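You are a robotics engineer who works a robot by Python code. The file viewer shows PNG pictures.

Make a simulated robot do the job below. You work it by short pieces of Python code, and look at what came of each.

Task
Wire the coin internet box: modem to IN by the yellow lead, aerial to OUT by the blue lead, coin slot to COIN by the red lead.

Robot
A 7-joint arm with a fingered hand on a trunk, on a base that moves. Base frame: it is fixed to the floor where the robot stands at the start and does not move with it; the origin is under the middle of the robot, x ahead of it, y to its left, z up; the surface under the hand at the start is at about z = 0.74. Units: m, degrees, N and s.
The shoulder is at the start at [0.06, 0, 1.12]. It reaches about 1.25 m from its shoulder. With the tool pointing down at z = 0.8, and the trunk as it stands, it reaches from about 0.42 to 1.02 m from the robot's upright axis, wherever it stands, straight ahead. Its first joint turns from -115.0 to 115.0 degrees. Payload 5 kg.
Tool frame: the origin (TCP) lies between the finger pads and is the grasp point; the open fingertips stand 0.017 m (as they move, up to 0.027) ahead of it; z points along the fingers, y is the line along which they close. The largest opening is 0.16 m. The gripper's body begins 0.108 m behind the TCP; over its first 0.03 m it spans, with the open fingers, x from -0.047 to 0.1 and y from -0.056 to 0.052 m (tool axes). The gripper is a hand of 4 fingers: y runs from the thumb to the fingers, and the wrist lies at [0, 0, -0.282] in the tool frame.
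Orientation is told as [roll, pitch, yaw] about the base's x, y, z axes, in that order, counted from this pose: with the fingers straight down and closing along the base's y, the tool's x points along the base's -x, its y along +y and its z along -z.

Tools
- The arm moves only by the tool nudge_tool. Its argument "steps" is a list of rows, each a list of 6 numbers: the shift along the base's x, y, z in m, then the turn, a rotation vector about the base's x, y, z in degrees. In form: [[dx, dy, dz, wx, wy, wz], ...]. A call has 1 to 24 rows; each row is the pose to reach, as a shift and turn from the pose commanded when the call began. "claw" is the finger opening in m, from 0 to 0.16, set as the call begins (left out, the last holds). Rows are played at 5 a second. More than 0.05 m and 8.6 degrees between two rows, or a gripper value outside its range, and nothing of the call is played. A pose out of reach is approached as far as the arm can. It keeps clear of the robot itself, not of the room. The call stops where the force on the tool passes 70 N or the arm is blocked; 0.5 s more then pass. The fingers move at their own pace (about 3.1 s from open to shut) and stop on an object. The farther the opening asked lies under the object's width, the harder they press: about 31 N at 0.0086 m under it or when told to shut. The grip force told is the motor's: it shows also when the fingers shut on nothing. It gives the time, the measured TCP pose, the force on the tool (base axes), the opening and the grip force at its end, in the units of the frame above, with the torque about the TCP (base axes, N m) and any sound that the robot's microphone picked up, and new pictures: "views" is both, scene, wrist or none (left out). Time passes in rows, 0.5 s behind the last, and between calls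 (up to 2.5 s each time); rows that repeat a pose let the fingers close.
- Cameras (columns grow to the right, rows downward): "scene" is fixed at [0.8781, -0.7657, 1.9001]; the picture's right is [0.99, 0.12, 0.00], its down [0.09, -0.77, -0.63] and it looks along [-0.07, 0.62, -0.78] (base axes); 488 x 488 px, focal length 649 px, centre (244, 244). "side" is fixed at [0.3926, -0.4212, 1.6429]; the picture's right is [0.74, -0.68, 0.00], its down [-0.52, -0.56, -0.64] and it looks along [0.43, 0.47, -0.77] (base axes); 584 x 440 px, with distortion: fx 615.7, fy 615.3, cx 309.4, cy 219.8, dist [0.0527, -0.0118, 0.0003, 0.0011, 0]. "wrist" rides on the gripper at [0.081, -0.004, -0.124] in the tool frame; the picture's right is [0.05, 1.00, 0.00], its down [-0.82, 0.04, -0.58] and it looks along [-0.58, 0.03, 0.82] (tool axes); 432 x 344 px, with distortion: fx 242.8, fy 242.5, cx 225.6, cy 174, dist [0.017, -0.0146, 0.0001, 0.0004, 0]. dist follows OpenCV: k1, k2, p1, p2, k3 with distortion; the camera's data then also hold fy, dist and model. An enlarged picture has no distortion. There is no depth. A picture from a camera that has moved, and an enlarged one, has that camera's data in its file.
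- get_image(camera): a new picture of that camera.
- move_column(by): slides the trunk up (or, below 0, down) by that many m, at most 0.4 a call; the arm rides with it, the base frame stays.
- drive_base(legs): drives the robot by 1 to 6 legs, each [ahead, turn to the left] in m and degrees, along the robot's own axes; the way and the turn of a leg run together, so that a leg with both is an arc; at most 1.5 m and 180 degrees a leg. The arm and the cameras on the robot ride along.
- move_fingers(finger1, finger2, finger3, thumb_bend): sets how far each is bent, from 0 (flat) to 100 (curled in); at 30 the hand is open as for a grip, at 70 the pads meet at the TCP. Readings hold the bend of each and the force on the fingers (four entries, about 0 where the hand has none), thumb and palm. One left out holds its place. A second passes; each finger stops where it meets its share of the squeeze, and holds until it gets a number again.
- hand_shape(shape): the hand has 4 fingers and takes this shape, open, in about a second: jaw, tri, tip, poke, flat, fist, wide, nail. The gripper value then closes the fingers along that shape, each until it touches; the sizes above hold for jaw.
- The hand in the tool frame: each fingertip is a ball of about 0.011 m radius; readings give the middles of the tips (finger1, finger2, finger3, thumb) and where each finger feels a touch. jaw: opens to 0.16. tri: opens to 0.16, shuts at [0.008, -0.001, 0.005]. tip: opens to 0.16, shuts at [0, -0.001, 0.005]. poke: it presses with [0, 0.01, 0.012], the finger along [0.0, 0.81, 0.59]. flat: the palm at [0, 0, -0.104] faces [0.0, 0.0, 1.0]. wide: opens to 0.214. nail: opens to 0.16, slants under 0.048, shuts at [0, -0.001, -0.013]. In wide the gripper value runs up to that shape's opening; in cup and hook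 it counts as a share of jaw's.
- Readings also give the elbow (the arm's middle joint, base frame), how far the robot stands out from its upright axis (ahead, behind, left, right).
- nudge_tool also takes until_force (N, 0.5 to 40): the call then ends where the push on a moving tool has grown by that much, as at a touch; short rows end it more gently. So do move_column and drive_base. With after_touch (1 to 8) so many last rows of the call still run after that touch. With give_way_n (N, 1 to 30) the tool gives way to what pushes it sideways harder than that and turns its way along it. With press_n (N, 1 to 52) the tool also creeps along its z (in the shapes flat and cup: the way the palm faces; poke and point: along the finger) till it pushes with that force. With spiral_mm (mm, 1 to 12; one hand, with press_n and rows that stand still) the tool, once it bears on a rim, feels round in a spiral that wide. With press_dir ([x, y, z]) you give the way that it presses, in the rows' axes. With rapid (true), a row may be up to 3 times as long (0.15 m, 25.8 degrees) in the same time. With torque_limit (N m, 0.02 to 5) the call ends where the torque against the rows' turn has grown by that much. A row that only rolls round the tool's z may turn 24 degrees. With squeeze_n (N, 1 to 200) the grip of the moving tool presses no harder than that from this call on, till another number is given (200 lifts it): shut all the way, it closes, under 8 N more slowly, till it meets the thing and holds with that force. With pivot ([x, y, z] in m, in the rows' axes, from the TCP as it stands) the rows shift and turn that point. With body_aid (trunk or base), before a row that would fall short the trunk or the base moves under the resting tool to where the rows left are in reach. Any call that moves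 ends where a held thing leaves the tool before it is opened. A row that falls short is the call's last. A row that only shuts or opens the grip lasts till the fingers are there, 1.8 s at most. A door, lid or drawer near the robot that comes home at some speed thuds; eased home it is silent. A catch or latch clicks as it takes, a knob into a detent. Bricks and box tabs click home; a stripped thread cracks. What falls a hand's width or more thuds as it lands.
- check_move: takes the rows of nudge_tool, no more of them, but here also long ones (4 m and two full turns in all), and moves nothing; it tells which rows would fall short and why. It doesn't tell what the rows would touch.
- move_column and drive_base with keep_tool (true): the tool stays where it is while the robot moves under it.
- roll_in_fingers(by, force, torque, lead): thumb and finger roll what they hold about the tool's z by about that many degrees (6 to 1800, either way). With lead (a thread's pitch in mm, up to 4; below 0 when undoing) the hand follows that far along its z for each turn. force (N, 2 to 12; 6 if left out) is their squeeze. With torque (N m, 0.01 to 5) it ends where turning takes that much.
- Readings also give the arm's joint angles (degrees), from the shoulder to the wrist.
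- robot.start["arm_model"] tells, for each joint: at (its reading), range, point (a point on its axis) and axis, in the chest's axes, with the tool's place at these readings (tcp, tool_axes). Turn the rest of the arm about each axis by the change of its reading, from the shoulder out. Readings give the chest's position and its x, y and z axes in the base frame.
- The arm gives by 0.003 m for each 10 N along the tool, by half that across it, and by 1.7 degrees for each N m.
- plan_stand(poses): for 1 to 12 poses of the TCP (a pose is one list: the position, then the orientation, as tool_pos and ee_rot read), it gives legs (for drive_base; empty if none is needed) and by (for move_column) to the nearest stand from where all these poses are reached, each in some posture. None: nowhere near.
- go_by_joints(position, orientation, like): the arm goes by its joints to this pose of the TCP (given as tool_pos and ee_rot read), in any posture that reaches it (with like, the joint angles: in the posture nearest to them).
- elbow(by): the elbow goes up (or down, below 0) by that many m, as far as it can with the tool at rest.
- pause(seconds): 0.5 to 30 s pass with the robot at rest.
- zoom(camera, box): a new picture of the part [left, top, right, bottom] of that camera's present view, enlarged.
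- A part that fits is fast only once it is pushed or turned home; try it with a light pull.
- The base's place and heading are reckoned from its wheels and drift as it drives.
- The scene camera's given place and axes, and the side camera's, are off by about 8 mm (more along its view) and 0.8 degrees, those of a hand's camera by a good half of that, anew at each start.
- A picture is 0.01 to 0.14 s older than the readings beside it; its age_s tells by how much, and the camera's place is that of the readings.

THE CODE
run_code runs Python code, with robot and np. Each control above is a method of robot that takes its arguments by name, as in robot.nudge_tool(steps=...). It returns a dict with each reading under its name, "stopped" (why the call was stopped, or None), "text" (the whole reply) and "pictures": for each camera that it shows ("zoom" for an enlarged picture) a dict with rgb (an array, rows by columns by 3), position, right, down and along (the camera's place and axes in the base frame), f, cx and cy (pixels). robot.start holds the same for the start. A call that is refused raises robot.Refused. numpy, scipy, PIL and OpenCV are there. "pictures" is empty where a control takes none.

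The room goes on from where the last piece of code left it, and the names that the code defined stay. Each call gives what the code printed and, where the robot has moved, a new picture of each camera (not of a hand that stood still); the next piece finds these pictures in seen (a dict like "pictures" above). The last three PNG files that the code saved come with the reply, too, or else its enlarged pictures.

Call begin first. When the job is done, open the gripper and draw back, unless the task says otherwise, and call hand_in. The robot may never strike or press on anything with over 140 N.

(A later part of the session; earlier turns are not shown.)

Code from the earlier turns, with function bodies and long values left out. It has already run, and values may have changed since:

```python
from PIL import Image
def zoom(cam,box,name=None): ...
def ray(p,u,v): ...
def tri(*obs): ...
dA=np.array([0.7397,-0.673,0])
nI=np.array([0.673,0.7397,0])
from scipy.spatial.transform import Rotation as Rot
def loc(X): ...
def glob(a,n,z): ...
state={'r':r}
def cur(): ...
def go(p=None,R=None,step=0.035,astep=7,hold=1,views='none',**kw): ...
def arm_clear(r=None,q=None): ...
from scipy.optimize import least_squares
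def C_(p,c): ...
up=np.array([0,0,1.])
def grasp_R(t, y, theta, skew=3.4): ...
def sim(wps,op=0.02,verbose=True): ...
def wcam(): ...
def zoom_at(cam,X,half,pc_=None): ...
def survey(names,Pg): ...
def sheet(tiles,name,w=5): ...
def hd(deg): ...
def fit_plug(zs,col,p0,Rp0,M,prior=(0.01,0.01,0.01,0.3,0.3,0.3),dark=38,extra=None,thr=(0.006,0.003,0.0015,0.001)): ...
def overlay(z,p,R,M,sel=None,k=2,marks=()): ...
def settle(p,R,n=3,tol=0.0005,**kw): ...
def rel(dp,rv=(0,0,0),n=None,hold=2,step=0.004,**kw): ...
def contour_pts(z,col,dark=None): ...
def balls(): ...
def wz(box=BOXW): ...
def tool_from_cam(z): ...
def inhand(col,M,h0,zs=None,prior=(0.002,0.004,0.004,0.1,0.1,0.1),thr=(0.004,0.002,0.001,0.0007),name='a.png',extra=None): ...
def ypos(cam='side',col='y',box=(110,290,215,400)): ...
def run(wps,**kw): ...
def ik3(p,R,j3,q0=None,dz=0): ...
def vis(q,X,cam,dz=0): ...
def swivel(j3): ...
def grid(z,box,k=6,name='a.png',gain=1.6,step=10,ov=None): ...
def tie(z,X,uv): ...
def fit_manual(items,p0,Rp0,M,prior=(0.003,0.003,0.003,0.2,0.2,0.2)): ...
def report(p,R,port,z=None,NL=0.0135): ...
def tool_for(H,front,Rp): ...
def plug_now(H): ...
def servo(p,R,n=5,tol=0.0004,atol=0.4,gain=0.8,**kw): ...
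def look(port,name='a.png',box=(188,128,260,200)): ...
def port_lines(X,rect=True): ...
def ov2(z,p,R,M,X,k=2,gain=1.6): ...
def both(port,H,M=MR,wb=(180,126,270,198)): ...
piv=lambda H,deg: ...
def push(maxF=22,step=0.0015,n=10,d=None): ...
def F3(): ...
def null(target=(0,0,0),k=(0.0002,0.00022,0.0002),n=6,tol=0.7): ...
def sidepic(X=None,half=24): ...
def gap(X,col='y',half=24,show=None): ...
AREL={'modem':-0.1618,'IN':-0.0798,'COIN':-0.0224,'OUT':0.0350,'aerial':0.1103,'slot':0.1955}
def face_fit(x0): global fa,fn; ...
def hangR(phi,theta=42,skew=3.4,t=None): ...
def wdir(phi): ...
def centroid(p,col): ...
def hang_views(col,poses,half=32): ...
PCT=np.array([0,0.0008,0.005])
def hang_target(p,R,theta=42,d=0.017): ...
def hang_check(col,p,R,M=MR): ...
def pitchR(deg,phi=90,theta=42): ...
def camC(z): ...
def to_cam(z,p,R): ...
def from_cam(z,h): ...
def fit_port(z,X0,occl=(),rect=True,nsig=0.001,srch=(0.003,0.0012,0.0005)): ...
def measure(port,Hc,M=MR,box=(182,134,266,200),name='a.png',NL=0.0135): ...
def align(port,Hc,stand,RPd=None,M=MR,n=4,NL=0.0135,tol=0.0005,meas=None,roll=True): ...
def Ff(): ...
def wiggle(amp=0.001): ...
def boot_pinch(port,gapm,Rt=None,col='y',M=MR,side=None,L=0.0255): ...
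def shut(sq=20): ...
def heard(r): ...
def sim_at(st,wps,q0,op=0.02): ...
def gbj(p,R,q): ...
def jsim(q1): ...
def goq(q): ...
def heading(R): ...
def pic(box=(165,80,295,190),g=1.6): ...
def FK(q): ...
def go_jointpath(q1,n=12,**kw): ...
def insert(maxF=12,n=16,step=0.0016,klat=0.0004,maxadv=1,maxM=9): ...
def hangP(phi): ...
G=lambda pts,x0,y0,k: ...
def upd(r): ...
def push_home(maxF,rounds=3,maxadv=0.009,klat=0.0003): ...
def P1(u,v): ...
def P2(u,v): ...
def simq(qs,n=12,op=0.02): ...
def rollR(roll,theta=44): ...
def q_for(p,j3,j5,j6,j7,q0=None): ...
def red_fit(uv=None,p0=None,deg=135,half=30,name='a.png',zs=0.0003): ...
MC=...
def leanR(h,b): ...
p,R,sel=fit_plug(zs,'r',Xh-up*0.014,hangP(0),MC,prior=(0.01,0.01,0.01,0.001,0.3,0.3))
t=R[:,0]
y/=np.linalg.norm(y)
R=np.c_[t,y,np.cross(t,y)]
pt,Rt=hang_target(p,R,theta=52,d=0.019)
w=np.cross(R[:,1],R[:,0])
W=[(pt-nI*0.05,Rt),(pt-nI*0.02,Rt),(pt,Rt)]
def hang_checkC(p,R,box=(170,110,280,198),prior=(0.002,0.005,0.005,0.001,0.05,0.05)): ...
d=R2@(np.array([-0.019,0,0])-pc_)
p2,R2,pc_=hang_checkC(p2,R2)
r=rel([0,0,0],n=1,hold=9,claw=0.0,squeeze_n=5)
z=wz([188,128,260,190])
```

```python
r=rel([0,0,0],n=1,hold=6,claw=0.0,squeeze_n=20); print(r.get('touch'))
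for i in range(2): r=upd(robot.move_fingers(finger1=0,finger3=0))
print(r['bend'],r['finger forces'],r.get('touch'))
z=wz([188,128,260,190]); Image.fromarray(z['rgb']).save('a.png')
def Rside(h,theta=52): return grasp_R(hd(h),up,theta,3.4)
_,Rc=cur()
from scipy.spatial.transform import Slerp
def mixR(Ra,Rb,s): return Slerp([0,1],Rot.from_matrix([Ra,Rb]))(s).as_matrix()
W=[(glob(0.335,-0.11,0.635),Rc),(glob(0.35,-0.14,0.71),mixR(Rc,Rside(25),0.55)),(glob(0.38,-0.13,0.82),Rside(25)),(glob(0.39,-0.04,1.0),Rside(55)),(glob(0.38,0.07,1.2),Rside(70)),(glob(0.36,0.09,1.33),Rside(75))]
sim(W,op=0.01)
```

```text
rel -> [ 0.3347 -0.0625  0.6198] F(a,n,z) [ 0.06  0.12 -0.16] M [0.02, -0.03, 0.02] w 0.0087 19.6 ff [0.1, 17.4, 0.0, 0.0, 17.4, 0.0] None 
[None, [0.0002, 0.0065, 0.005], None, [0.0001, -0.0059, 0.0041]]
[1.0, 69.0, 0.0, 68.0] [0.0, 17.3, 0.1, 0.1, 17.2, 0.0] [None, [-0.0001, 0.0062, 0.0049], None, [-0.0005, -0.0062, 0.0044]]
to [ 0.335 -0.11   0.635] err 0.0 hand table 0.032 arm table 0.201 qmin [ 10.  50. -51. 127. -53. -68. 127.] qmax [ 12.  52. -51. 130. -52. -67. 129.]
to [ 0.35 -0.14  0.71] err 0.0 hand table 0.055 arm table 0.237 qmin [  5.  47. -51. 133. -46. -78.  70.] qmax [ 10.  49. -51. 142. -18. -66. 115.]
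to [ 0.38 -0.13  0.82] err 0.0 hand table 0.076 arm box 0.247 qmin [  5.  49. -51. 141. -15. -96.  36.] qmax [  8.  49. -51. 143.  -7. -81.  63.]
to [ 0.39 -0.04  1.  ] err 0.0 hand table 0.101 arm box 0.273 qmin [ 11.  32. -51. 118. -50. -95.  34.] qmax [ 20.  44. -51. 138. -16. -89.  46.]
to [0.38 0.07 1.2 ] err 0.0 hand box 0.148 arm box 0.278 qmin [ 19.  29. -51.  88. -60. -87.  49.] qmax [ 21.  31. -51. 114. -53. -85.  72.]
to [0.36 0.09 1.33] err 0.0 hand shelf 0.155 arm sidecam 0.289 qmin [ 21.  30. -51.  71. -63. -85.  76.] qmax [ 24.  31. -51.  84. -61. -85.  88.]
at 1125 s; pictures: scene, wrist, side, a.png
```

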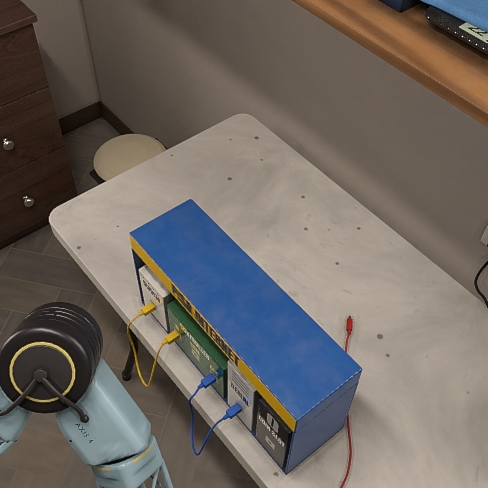

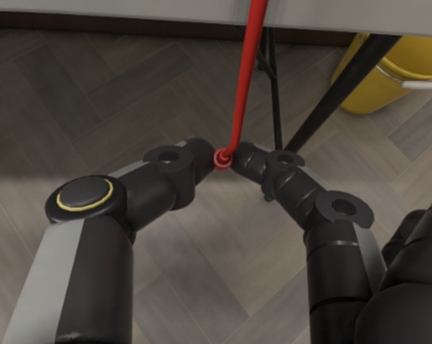

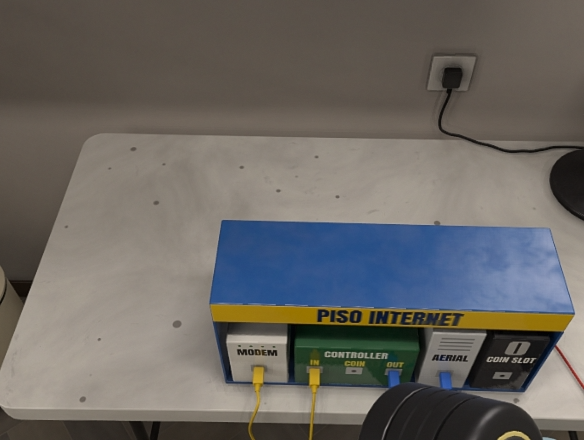

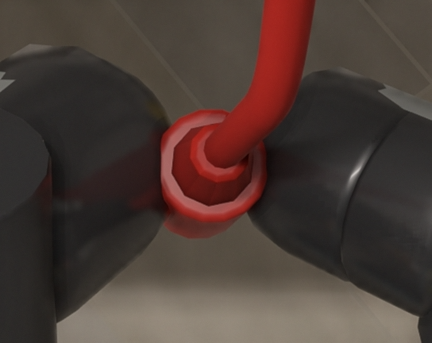

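```python
W=[(glob(0.34,-0.11,0.635),Rc),(glob(0.37,-0.13,0.71),mixR(Rc,Rside(30),0.55)),(glob(0.40,-0.11,0.82),Rside(30)),(glob(0.40,-0.03,1.0),Rside(55)),(glob(0.39,0.07,1.2),Rside(70)),(glob(0.37,0.09,1.33),Rside(75))]
r=run(W[:4],step=0.012,astep=3.5)
w=wcam(); Image.fromarray(np.asarray(w['rgb'])).resize((864,688)).save('a.png')
```

```text
at [ 0.34  -0.109  0.634] err 0.0014 0.0 [10.4, 52.4, -53.2, 129.1, -53.0, -69.9, 128.6] box 0.218 [0.1, 0.1, 0.2] 17.2
at [ 0.37 -0.13  0.71] err 0.0003 0.3 [-0.4, 61.9, -62.7, 139.1, -20.0, -85.2, 85.5] box 0.175 [0.3, -0.3, 0.2] 17.2
at [ 0.398 -0.11   0.822] err 0.0031 0.2 [-1.0, 71.2, -69.8, 135.7, -1.4, -101.0, 62.8] box 0.126 [0.0, -0.4, 0.3] 17.2
at [ 0.401 -0.03   0.997] err 0.0032 0.2 [4.8, 60.8, -82.8, 116.2, -26.9, -109.4, 71.6] box 0.194 [0.2, -0.2, -1.2] 16.9
at 1137 s; pictures: scene, wrist, side, a.png
```

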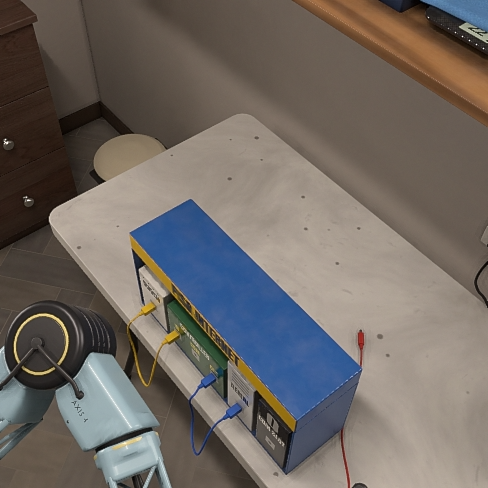

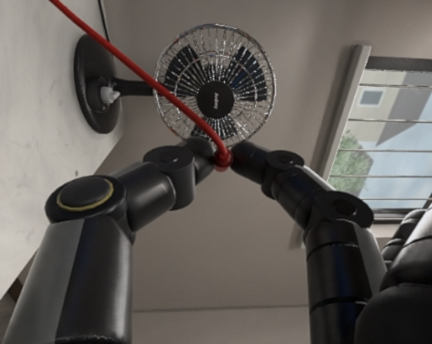

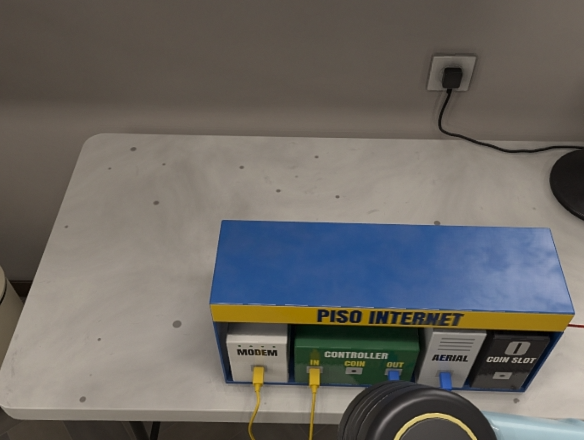

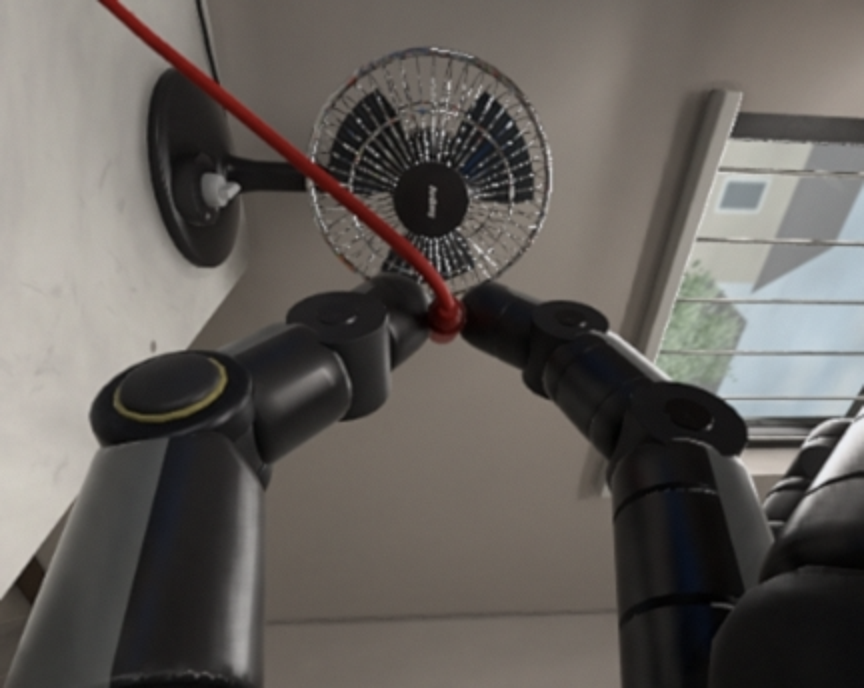

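```python
r=upd(robot.elbow(by=0.15)); print(r['joint angles'],r['elbow'],arm_clear())
sim(W[4:],op=0.01)
r=run(W[4:5],step=0.008,astep=3,until_force=4)
Image.fromarray(np.asarray(zoom('scene',[300,300,488,488])['rgb'])).save('a.png')
```

```text
[16.5, 36.8, -56.7, 116.2, -46.5, -92.7, 49.6] [0.5373, -0.4876, 1.2547] {'box': 0.275, 'table': 0.294, 'wall': 0.867, 'shelf': 0.559, 'fan': 0.547, 'sidecam': 0.314}
to [0.39 0.07 1.2 ] err 0.0 hand box 0.158 arm box 0.274 qmin [ 16.  33. -57.  86. -57. -91.  53.] qmax [ 19.  35. -57. 112. -49. -88.  75.]
to [0.37 0.09 1.33] err 0.0 hand shelf 0.155 arm sidecam 0.302 qmin [ 20.  34. -57.  69. -59. -88.  78.] qmax [ 22.  34. -57.  83. -58. -88.  91.]
at [0.387 0.071 1.201] err 0.0029 0.3 [19.3, 33.6, -55.4, 86.8, -57.5, -87.7, 74.4] box 0.294 [-0.2, 1.0, -0.1] 17.6
at 1150 s; pictures: scene, wrist, side, a.png
```

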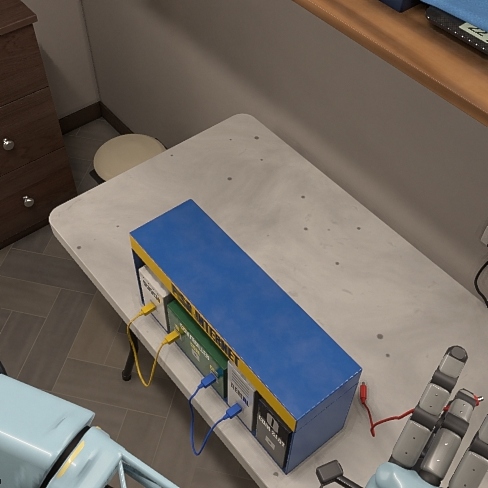

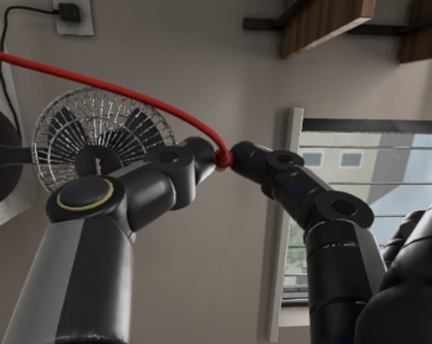

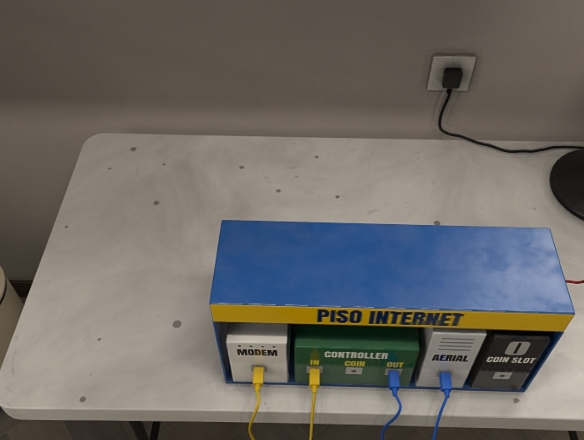

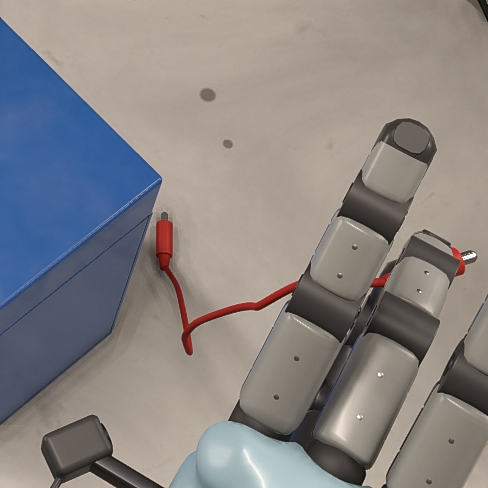

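```python
r=run([(glob(0.375,0.10,1.345),Rside(75))],step=0.006,astep=3,until_force=4)
r=upd(robot.pause(seconds=2))
Image.fromarray(np.asarray(zoom('scene',[300,300,488,488])['rgb'])).save('a.png')
W=[(glob(0.36,-0.10,1.345),Rside(72)),(glob(0.30,-0.12,1.10),Rside(75)),(glob(0.22,-0.11,0.88),Rside(85)),(glob(0.19,-0.075,0.805),Rside(90))]
sim(W,op=0.01)
```

```text
at [0.375 0.1   1.346] err 0.0007 0.5 [25.0, 34.6, -54.0, 64.6, -59.0, -86.0, 92.3] sidecam 0.317 [-0.7, 0.2, -0.1] 17.6
to [ 0.36  -0.1    1.345] err 0.0 hand shelf 0.178 arm sidecam 0.239 qmin [ 22.  12. -54.  70. -76. -88.  82.] qmax [ 24.  31. -54.  91. -62. -87.  90.]
to [ 0.3  -0.12  1.1 ] err 0.0 hand box 0.157 arm sidecam 0.237 qmin [ 19.  12. -54.  96. -77. -99.  52.] qmax [ 21.  19. -54. 118. -73. -89.  77.]
to [ 0.22 -0.11  0.88] err 0.0 hand box 0.092 arm sidecam 0.251 qmin [  18.   22.  -54.  120.  -72. -115.   28.] qmax [  24.   40.  -44.  126.  -69. -102.   48.]
to [ 0.19  -0.075  0.805] err 0.0 hand table 0.04 arm table 0.191 qmin [  25.   43.  -41.  121.  -72. -115.   22.] qmax [  26.   48.  -36.  124.  -71. -115.   26.]
at 1160 s; pictures: scene, wrist, side, a.png
```

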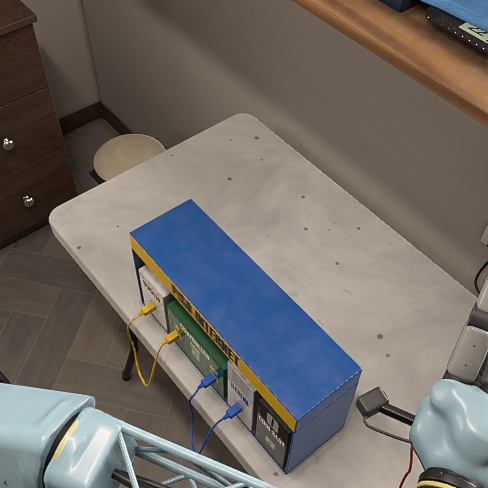

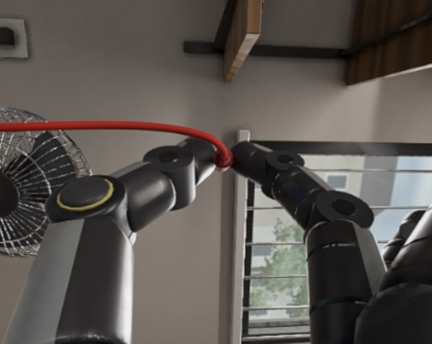

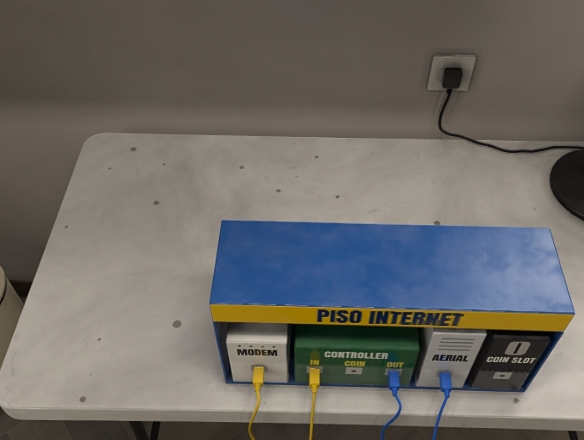

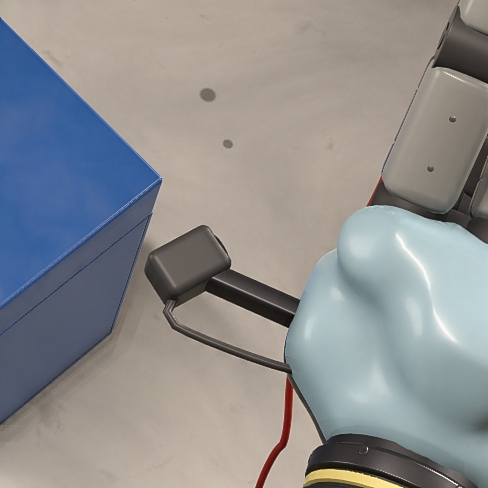

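```python
r=run(W[:1],step=0.008,astep=3)
r=upd(robot.pause(seconds=2))
r=run(W[1:2],step=0.010,astep=3,until_force=None) if False else run(W[1:2],step=0.010,astep=3)
r=upd(robot.elbow(by=0.1)); print(r['joint angles'],r['elbow'],arm_clear())
w=wcam(); Image.fromarray(np.asarray(w['rgb'])).resize((864,688)).save('a.png')
```

```text
at [ 0.362 -0.099  1.344] err 0.0019 0.3 [15.3, 15.1, -63.9, 90.7, -73.3, -91.8, 82.8] sidecam 0.234 [0.9, 0.9, -1.1] 17.6
at [ 0.298 -0.121  1.102] err 0.0029 0.4 [14.7, 20.8, -60.5, 118.3, -71.4, -101.4, 53.5] sidecam 0.24 [0.5, -0.2, 0.0] 17.6
[19.4, 18.4, -54.1, 118.2, -73.1, -98.4, 52.6] [0.4358, -0.5848, 1.3346] {'box': 0.363, 'table': 0.415, 'wall': 0.934, 'shelf': 0.631, 'fan': 0.614, 'sidecam': 0.241}
at 1178 s; pictures: scene, wrist, side, a.png
```

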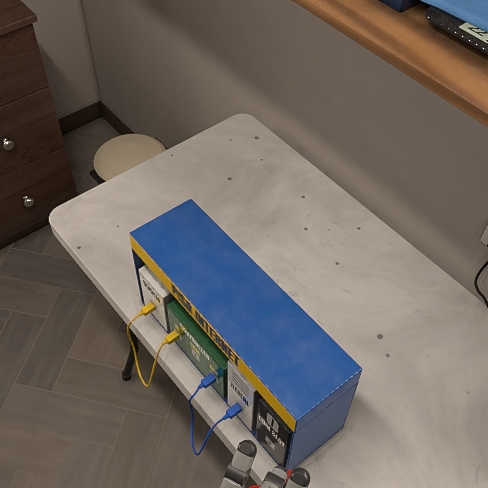

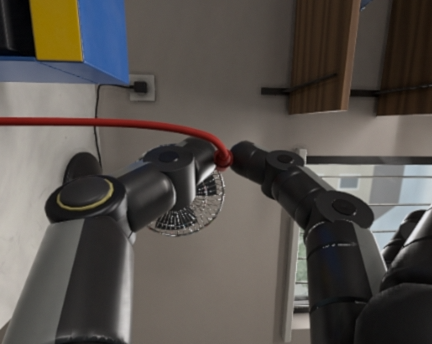

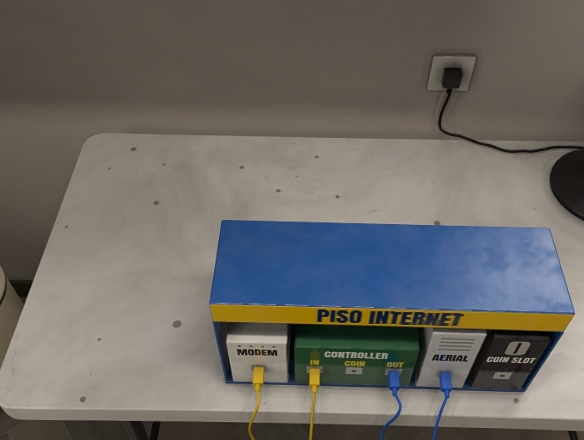

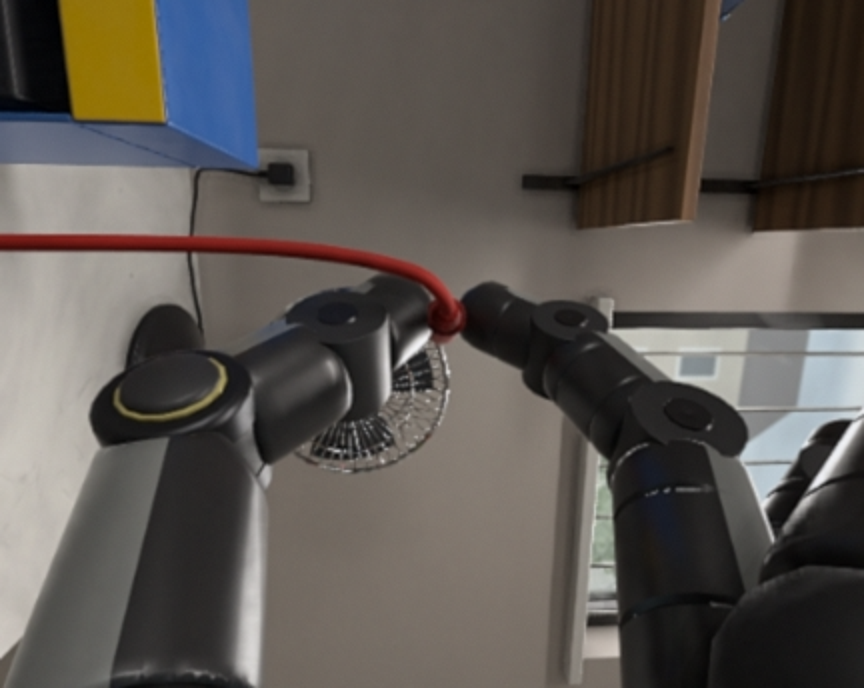

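```python
PSl=glob(0.18,-0.002,0.8005)
for dz in(-0.1,0,0.1,0.2):
    for j3 in(-15,-30,-45):
        q,e=ik3(PSl-fn*0.03,Rside(90.6),j3,[25,45,j3,120,-72,-105,20],dz=dz); print(dz,j3,np.round(q),round(e,3))
```

```text
-0.1 -15 [ 40.  33. -15. 118. -77. -96.  30.] 0.0
-0.1 -30 [  28.   36.  -30.  118.  -73. -104.   32.] 0.0
-0.1 -45 [  16.   42.  -45.  118.  -66. -113.   36.] 0.0
0 -15 [ 40.  44. -15. 117. -76. -99.  21.] 0.0
0 -30 [  27.   48.  -30.  117.  -70. -109.   24.] 0.0
0 -45 [  21.   51.  -38.  117.  -65. -115.   27.] 0.056
0.1 -15 [  39.   55.  -15.  114.  -74. -103.   14.] 0.0
0.1 -30 [  27.   60.  -30.  114.  -66. -114.   19.] 0.0
0.1 -45 [  26.   60.  -32.  114.  -65. -115.   19.] 0.098
0.2 -15 [  39.   67.  -15.  108.  -72. -105.    9.] 0.0
0.2 -30 [  29.   71.  -27.  108.  -64. -115.   14.] 0.02
0.2 -45 [  29.   71.  -27.  108.  -64. -115.   14.] 0.114
at 1178 s; pictures: none, as the robot has not moved
```

```python
r=upd(robot.drive_base(legs=[[0,-15]])); print(r['stopped'],r['robot x, y, heading'],loc(r['tool_pos']),r['joint angles'])
W=[(glob(0.30,-0.14,1.0),Rside(72)),(glob(0.23,-0.12,0.87),Rside(83))]
sim(W,op=0.01); r=run(W,step=0.010,astep=3)
r=upd(robot.elbow(by=0.05)); print(r['joint angles'],r['elbow'],arm_clear())
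w=wcam(); Image.fromarray(np.asarray(w['rgb'])).resize((864,688)).save('a.png')
```

```text
None [0.2406, -0.7161, 41.0] [ 0.4473 -0.2259  1.1017] [19.3, 18.4, -54.2, 118.3, -73.2, -98.4, 52.6]
to [ 0.3  -0.14  1.  ] err 0.0 hand box 0.136 arm sidecam 0.266 qmin [   5.   19.  -54.  121.  -73. -105.   40.] qmax [ 17.  26. -54. 128. -69. -99.  50.]
to [ 0.23 -0.12  0.87] err 0.0 hand box 0.102 arm table 0.271 qmin [   3.   31.  -54.  128.  -71. -115.   26.] qmax [   9.   41.  -44.  129.  -68. -109.   37.]
at [ 0.3   -0.141  1.   ] err 0.0005 0.2 [11.3, 22.7, -46.3, 127.7, -71.5, -100.5, 39.1] sidecam 0.27 [-0.2, 0.6, 0.4] 17.7
at [ 0.231 -0.12   0.87 ] err 0.0013 0.5 [26.2, 33.6, -22.6, 128.8, -77.2, -102.3, 21.6] table 0.271 [-0.4, -0.5, -0.5] 17.5
[26.2, 33.6, -22.6, 128.8, -77.2, -102.2, 21.7] [0.5867, -0.6106, 1.2597] {'box': 0.317, 'table': 0.271, 'wall': 0.917, 'shelf': 0.615, 'fan': 0.597, 'sidecam': 0.359}
at 1189 s; pictures: scene, wrist, side, a.png
```

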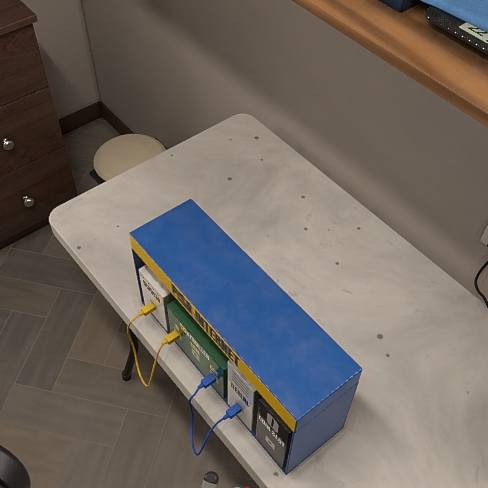

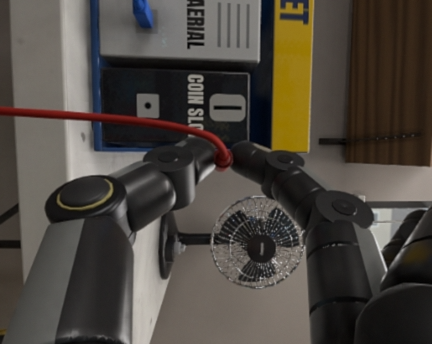

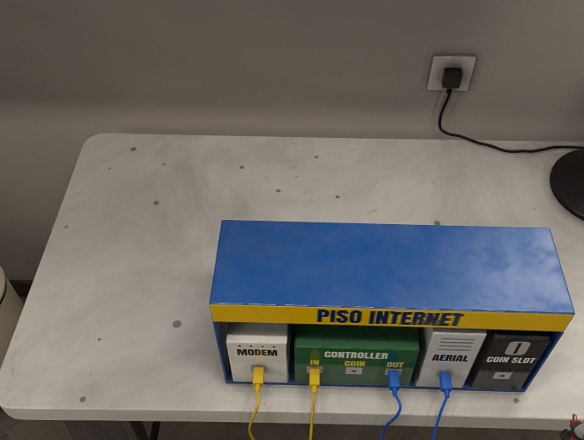

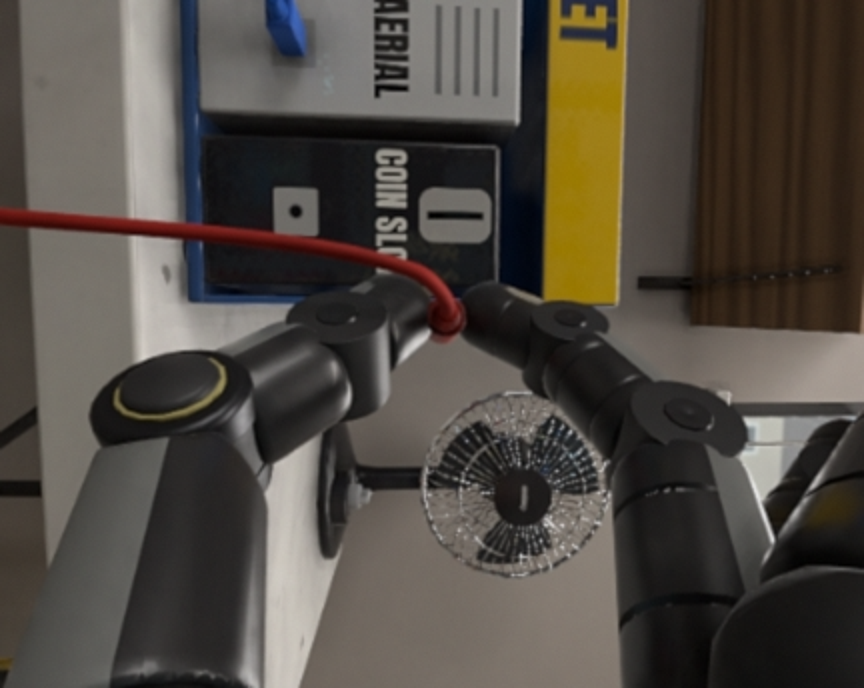

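```python
w=C_(wcam(),'wrist'); o,d=ray(w,147.5,105.5); s=((glob(0,0.0,0)-o)@nI)/(d@nI); g=o+d*s; print(loc(g))
PG={k:g+fa*(AREL[k]-AREL['slot']) for k in AREL}
POBS={k:[] for k in AREL}; tiles=[]
survey(['slot'],PG)
for p_,R_ in[(glob(0.17,-0.12,0.83),Rside(108)),(glob(0.22,-0.08,0.81),Rside(90)),(glob(0.155,-0.075,0.80),Rside(90))]:
    if R_ is not None:
        pass
W=[(glob(0.22,-0.08,0.82),Rside(88)),(glob(0.16,-0.13,0.85),Rside(92)),(glob(0.16,-0.075,0.80),Rside(90))]
sim(W,op=0.01)
for p_,R_ in W:
    r=go(p_,R_,step=0.01,astep=3,hold=3); print(r['joint angles']); survey(['slot','COIN'],PG)
sheet(tiles,'a.png',w=4)
```

```text
[0.1766 0.     0.7999]
to [ 0.22 -0.08  0.82] err 0.0 hand table 0.054 arm table 0.205 qmin [  23.   38.  -23.  122.  -77. -105.   21.] qmax [  24.   42.  -23.  126.  -77. -104.   21.]
to [ 0.16 -0.13  0.85] err 0.0 hand table 0.073 arm table 0.22 qmin [  22.   35.  -23.  125.  -82. -105.   17.] qmax [  22.   40.  -23.  131.  -79. -105.   19.]
to [ 0.16  -0.075  0.8  ] err 0.0 hand table 0.037 arm table 0.19 qmin [  17.   39.  -23.  126.  -78. -105.   17.] qmax [  20.   43.  -23.  129.  -74. -105.   17.]
[26.1, 41.4, -18.5, 121.9, -78.0, -102.4, 19.8]
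[24.8, 34.4, -19.5, 130.8, -83.4, -102.9, 17.5]
[23.2, 41.6, -16.0, 126.1, -76.3, -100.7, 15.5]
at 1200 s; pictures: scene, wrist, side, a.png
```

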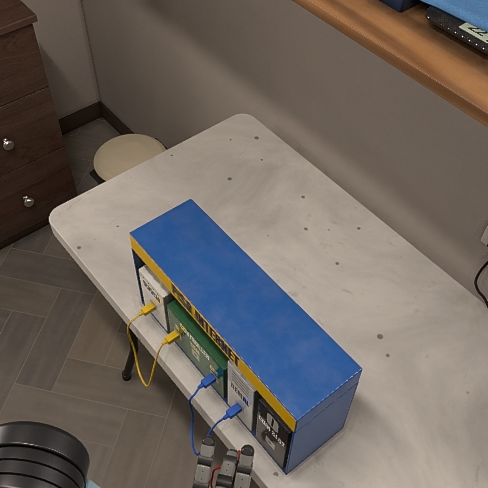

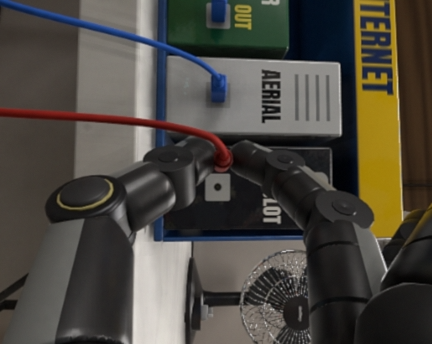

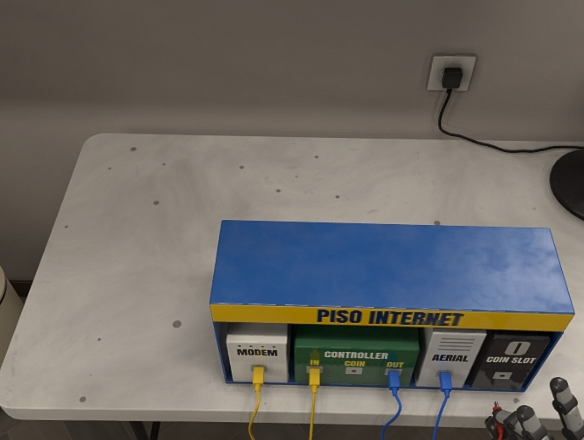

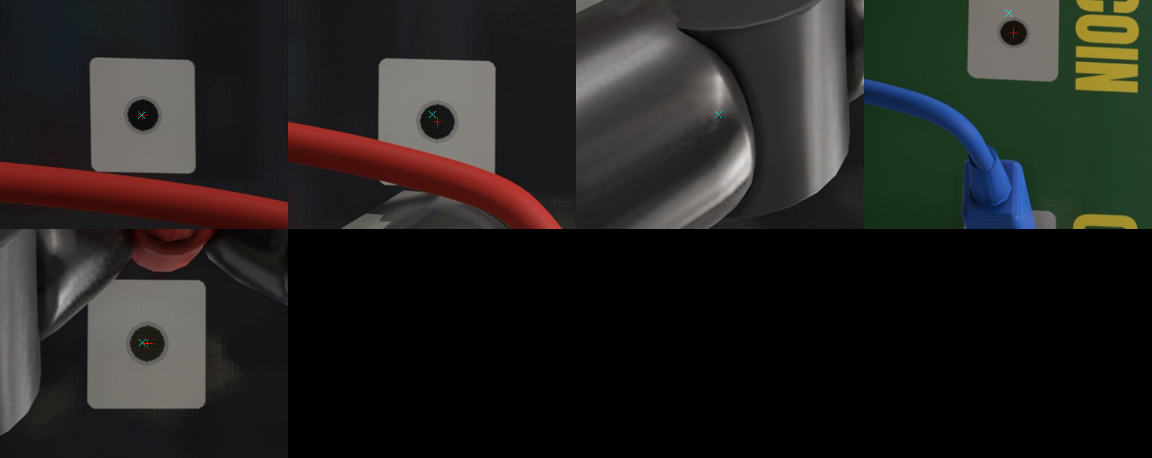

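```python
fa0,fn0=fa.copy(),fn.copy()
PT=face_fit([-0.018,-0.002,0.01,0.8005]); print({k:loc(v) for k,v in PT.items()})
Xs_,e=tri(*POBS['slot']); print(loc(Xs_),e)
z=wz([194,134,254,184]); grid(z,(140,70,300,250),k=5)
zs_=C_(zoom_at('side',np.array(state['r']['tool_pos'])+dA*0.016,26),'side'); Image.fromarray(np.clip(np.asarray(zs_['rgb'])*1.3,0,255).astype(np.uint8)).save('b.png')
```

```text
da,dn [-0.0184  0.003 ] yaw -0.7320222239940302 z 0.800465982138596 rms 0.35200965005209134
{'modem': array([-0.1802,  0.0051,  0.8005]), 'IN': array([-0.0982,  0.004 ,  0.8005]), 'COIN': array([-0.0408,  0.0033,  0.8005]), 'OUT': array([0.0166, 0.0026, 0.8005]), 'aerial': array([0.0919, 0.0016, 0.8005]), 'slot': array([0.1771, 0.0005, 0.8005])}
[0.1771 0.0003 0.8006] [0.0007, 0.0009, 0.0004]
at 1203 s; pictures: a.png, b.png
```

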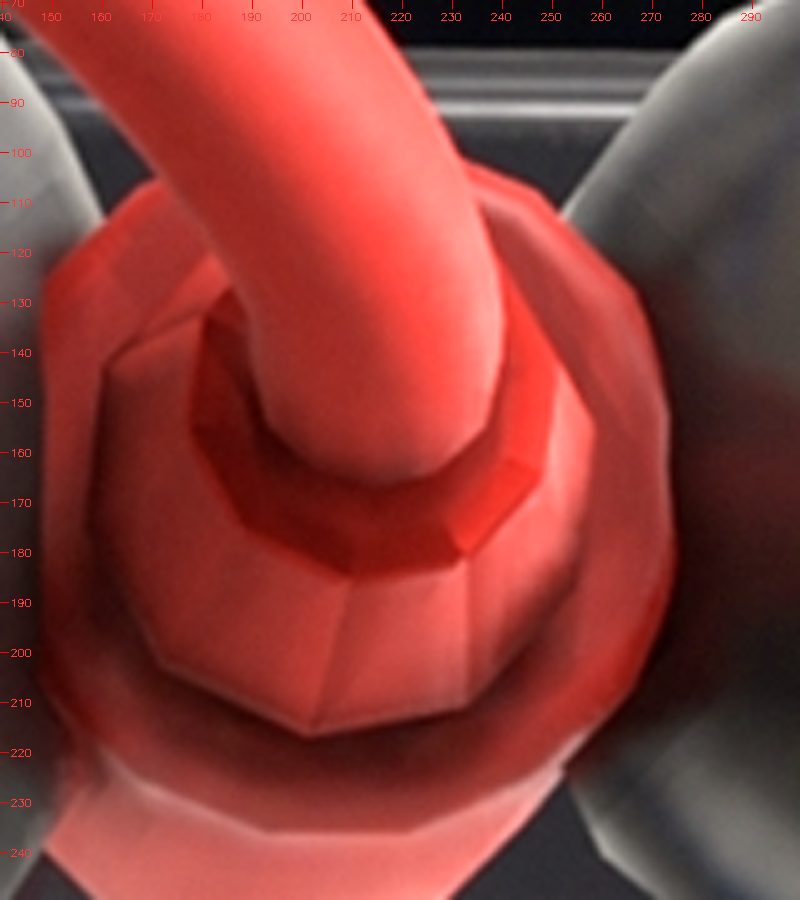

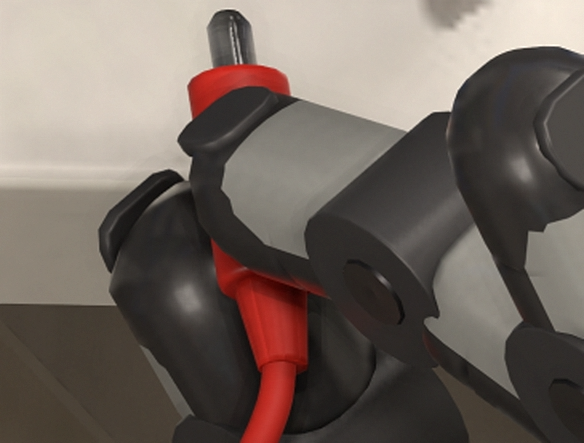

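```python
fa=dA*np.cos(0.0)+nI*np.sin(0.0); fn=np.cross(up,fa); PSl=Xs_.copy()
grid(z,(130,85,290,280),k=5,gain=1.4)
```

```text
at 1203 s; pictures: a.png
```

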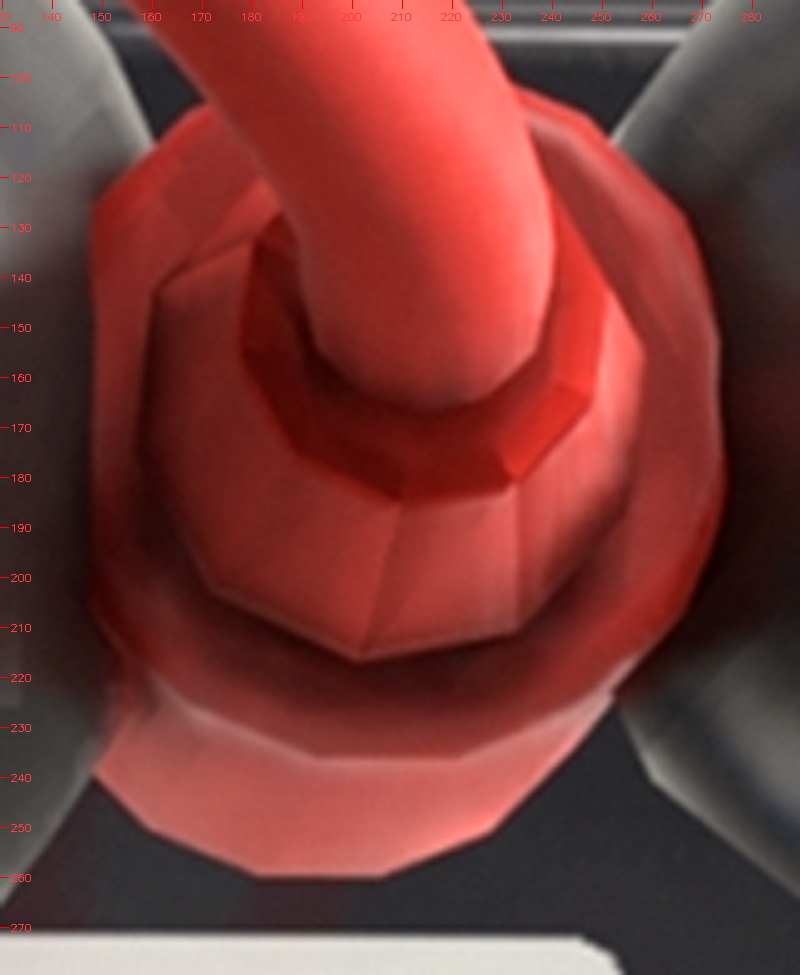

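```python
RING={'front':(-0.0008,0.00615),'rear':(-0.0257,0.00615),'base':(-0.0265,0.0046),'end':(-0.0358,0.0031)}
def fit_rings(z,obs,p0,R0,extra=None,dsig=0.0015):
    names=list(obs)
    def pose_(x): return p0+R0@x[:3],R0@Rot.from_rotvec([0,x[3],x[4]]).as_matrix()
    def res(x):
        p,R=pose_(x); rr=[]
        for i,k in enumerate(names):
            c=p+R[:,0]*RING[k][0]; rad=RING[k][1]+x[5+i]
            for u,v in obs[k]:
                o,d=ray(z,u,v); X_=o+d*((c-o)@R[:,0])/(d@R[:,0]); rr.append((np.linalg.norm(X_-c)-rad)/0.00006)
            rr.append(x[5+i]/(0.00008 if k in('front','rear') else 0.0003))
        if 'front' in obs and 'rear' in obs: rr.append((x[5+names.index('front')]-x[5+names.index('rear')])/0.00002)
        return np.r_[rr,x[0]/dsig,x[1:3]/0.005,x[3:5]/0.3]
    s=least_squares(res,np.zeros(5+len(names)),loss='soft_l1',x_scale=[1e-3]*3+[0.05]*2+[1e-4]*len(names))
    cov=np.linalg.inv(s.jac.T@s.jac); sg=np.sqrt(np.diag(cov)); print('res',np.round(s.fun,1),'dr',np.round(s.x[5:]*1000,2),'sig',np.round(sg[:3]*1000,2),np.round(np.degrees(sg[3:5]),1))
    return pose_(s.x)
g_=lambda pts: G(pts,130,85,5)
obs={'rear':g_([(190,110),(95,210),(585,117),(685,215),(718,345),(724,480),(680,615),(460,757),(315,757),(185,705)]),
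'front':g_([(150,830),(255,877),(385,877),(492,832)]),
'base':g_([(157,290),(140,455),(210,590),(360,662),(515,632),(627,512),(645,355)]),
'end':g_([(255,245),(242,355),(298,452),(402,505),(515,487),(592,397),(607,295)])}
tp,tR=tool_from_cam(z); pg=tp+tR@PCT+fn*0.0187
pf,Rf=fit_rings(z,obs,pg,np.c_[fn,up,np.cross(fn,up)])
NLr=0.0093
report(pf,Rf,PSl,z,NL=NLr); Hc=to_cam(z,pf,Rf)
Image.fromarray(overlay(z,pf,Rf,MC)).save('b.png')
z_,p_,R_,XS=measure(PSl,Hc,M=MC,NL=NLr,box=(176,134,272,210)); print(loc(XS))
```

```text
res [ 1.2 -0.6  0.3  0.7 -5.3 -3.7 -0.  -0.3  0.   1.1 -0.2 -0.5  0.1  0.   0.3 -0.2 -0.2 -1.   0.4  0.5  0.1 -0.1 -0.  -0.5  0.  -0.1 -0.9 -0.   0.9 -0.3  0.3
 -0.5  0.1  0.3  0.   0.4 -0.1  0. ] dr [-0.02 -0.02 -0.15 -0.14] sig [1.07 0.09 0.1 ] [0.1 0.1]
tip-port (a,n,z) mm [-17.  -43.1   0.2] yaw(+right) 1.9 pitch(+up) 0.3 roll(top to right) -0.0
pinch in plug mm [-19.5   0.   -1.1] theta 50.3
port pts 57 inl 57 [ 0.1767 -0.0044  0.8004] moved mm [-0.3 -4.8 -0.2]
tip-port mm [-16.7 -38.3   0.3] yaw 1.9 pitch 0.3 roll -0.0
[ 0.1767 -0.0044  0.8004]
at 1205 s; pictures: b.png, a.png
```

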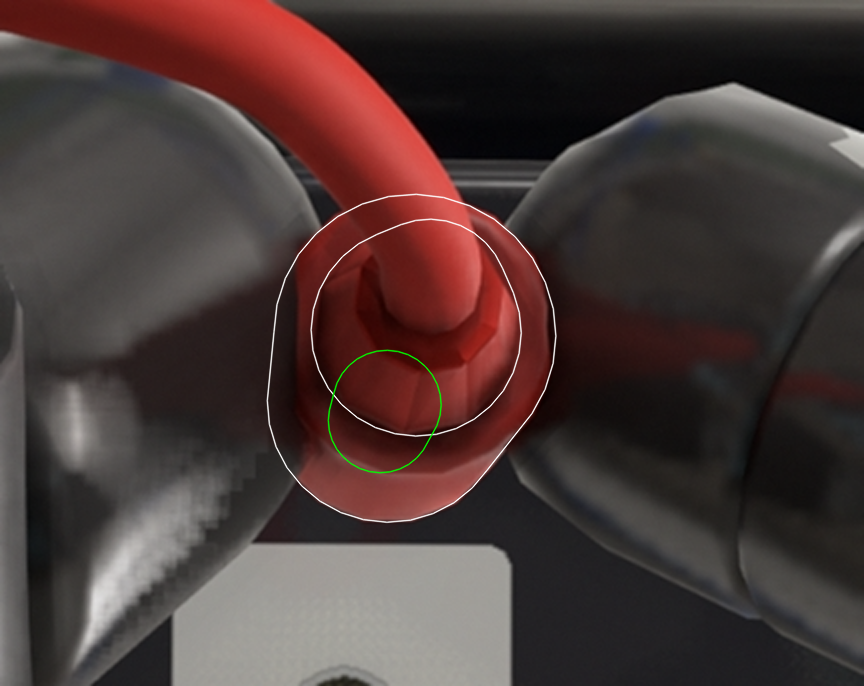

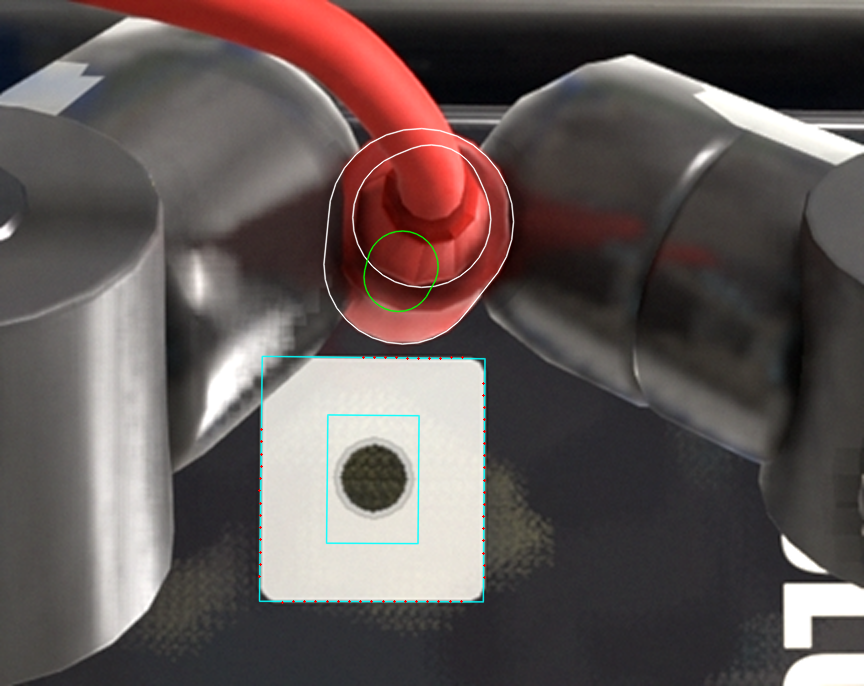

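```python
measC=lambda port,Hc,M,NL: measure(port,Hc,M=M,NL=NL,box=(176,124,272,200))
z_,p_,R_,XS=align(XS,Hc,0.010,n=1,M=MC,NL=NLr,roll=False,meas=measC)
z_,p_,R_,XS=align(XS,Hc,0.002,M=MC,NL=NLr,roll=False,meas=measC)
print(loc(XS),state['r']['joint angles'])
Image.fromarray(sidepic(XS+dA*0.016+nI*0.004)).save('b.png')
```

```text
port pts 17 inl 17 [ 0.1681 -0.0044  0.8004] moved mm [-8.7  0.1 -0. ]
tip-port mm [ -8.  -38.4   0.3] yaw 1.9 pitch 0.3 roll -0.0
rel -> [ 0.1696 -0.0467  0.7997] F(a,n,z) [-0.07  0.09 -0.2 ] M [0.01, -0.03, 0.04] w 0.1311 18.1 ff [0.1, 17.5, 0.1, 0.0, 17.9, 0.1] None 
port pts 35 inl 35 [ 0.178  -0.0037  0.8006] moved mm [1.3 0.8 0.2]
tip-port mm [-8.6 -9.8 -0.1] yaw -0.2 pitch 0.3 roll -0.1
port pts 35 inl 35 [ 0.178  -0.0036  0.8005] moved mm [-0.   0.  -0.1]
tip-port mm [-8.6 -9.8  0. ] yaw -0.2 pitch 0.3 roll -0.1
rel -> [ 0.1776 -0.0395  0.7999] F(a,n,z) [-0.11 -0.28 -0.84] M [0.0, -0.01, 0.01] w 0.1311 17.9 ff [0.0, 17.5, 0.1, 0.0, 17.9, 0.0] None 
port pts 19 inl 19 [ 0.1771 -0.0037  0.801 ] moved mm [-1.  -0.   0.4]
tip-port mm [-1.5 -4.3 -0.7] yaw -0.3 pitch 0.3 roll -0.1
rel -> [ 0.1798 -0.0367  0.7995] F(a,n,z) [ 0.24  0.09 -0.43] M [0.0, 0.01, 0.02] w 0.1311 17.4 ff [0.1, 17.6, 0.0, 0.0, 17.9, 0.1] None 
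port pts 9 inl 9 [ 0.1777 -0.0037  0.7886] moved mm [ -0.4   0.  -12. ]
tip-port mm [ 0.4 -0.8 12.3] yaw -0.2 pitch 0.4 roll -0.1
rel -> [ 0.179  -0.0387  0.7898] F(a,n,z) [-0.18 -0.15 -0.31] M [0.0, -0.01, -0.03] w 0.1311 17.8 ff [0.0, 17.5, 0.1, 0.0, 17.8, 0.1] None 
port pts 21 inl 21 [ 0.178  -0.0037  0.8006] moved mm [-0. -0. -0.]
tip-port mm [ -0.2  -2.7 -10.1] yaw -0.3 pitch 0.4 roll 0.0
rel -> [ 0.1791 -0.0377  0.7972] F(a,n,z) [ 0.32  0.28 -0.34] M [-0.03, -0.01, 0.0] w 0.1311 17.6 ff [0.0, 17.5, 0.0, 0.0, 17.9, 0.0] None 
port pts 15 inl 11 [ 0.1782 -0.0037  0.7867] moved mm [  0.1   0.  -13.9]
tip-port mm [ 0.  -1.2 11.6] yaw -0.2 pitch 0.3 roll -0.1
[ 0.1782 -0.0037  0.7867] [23.3, 43.9, -15.1, 118.9, -76.6, -99.8, 19.9]
at 1218 s; pictures: scene, wrist, side, a.png, b.png
```

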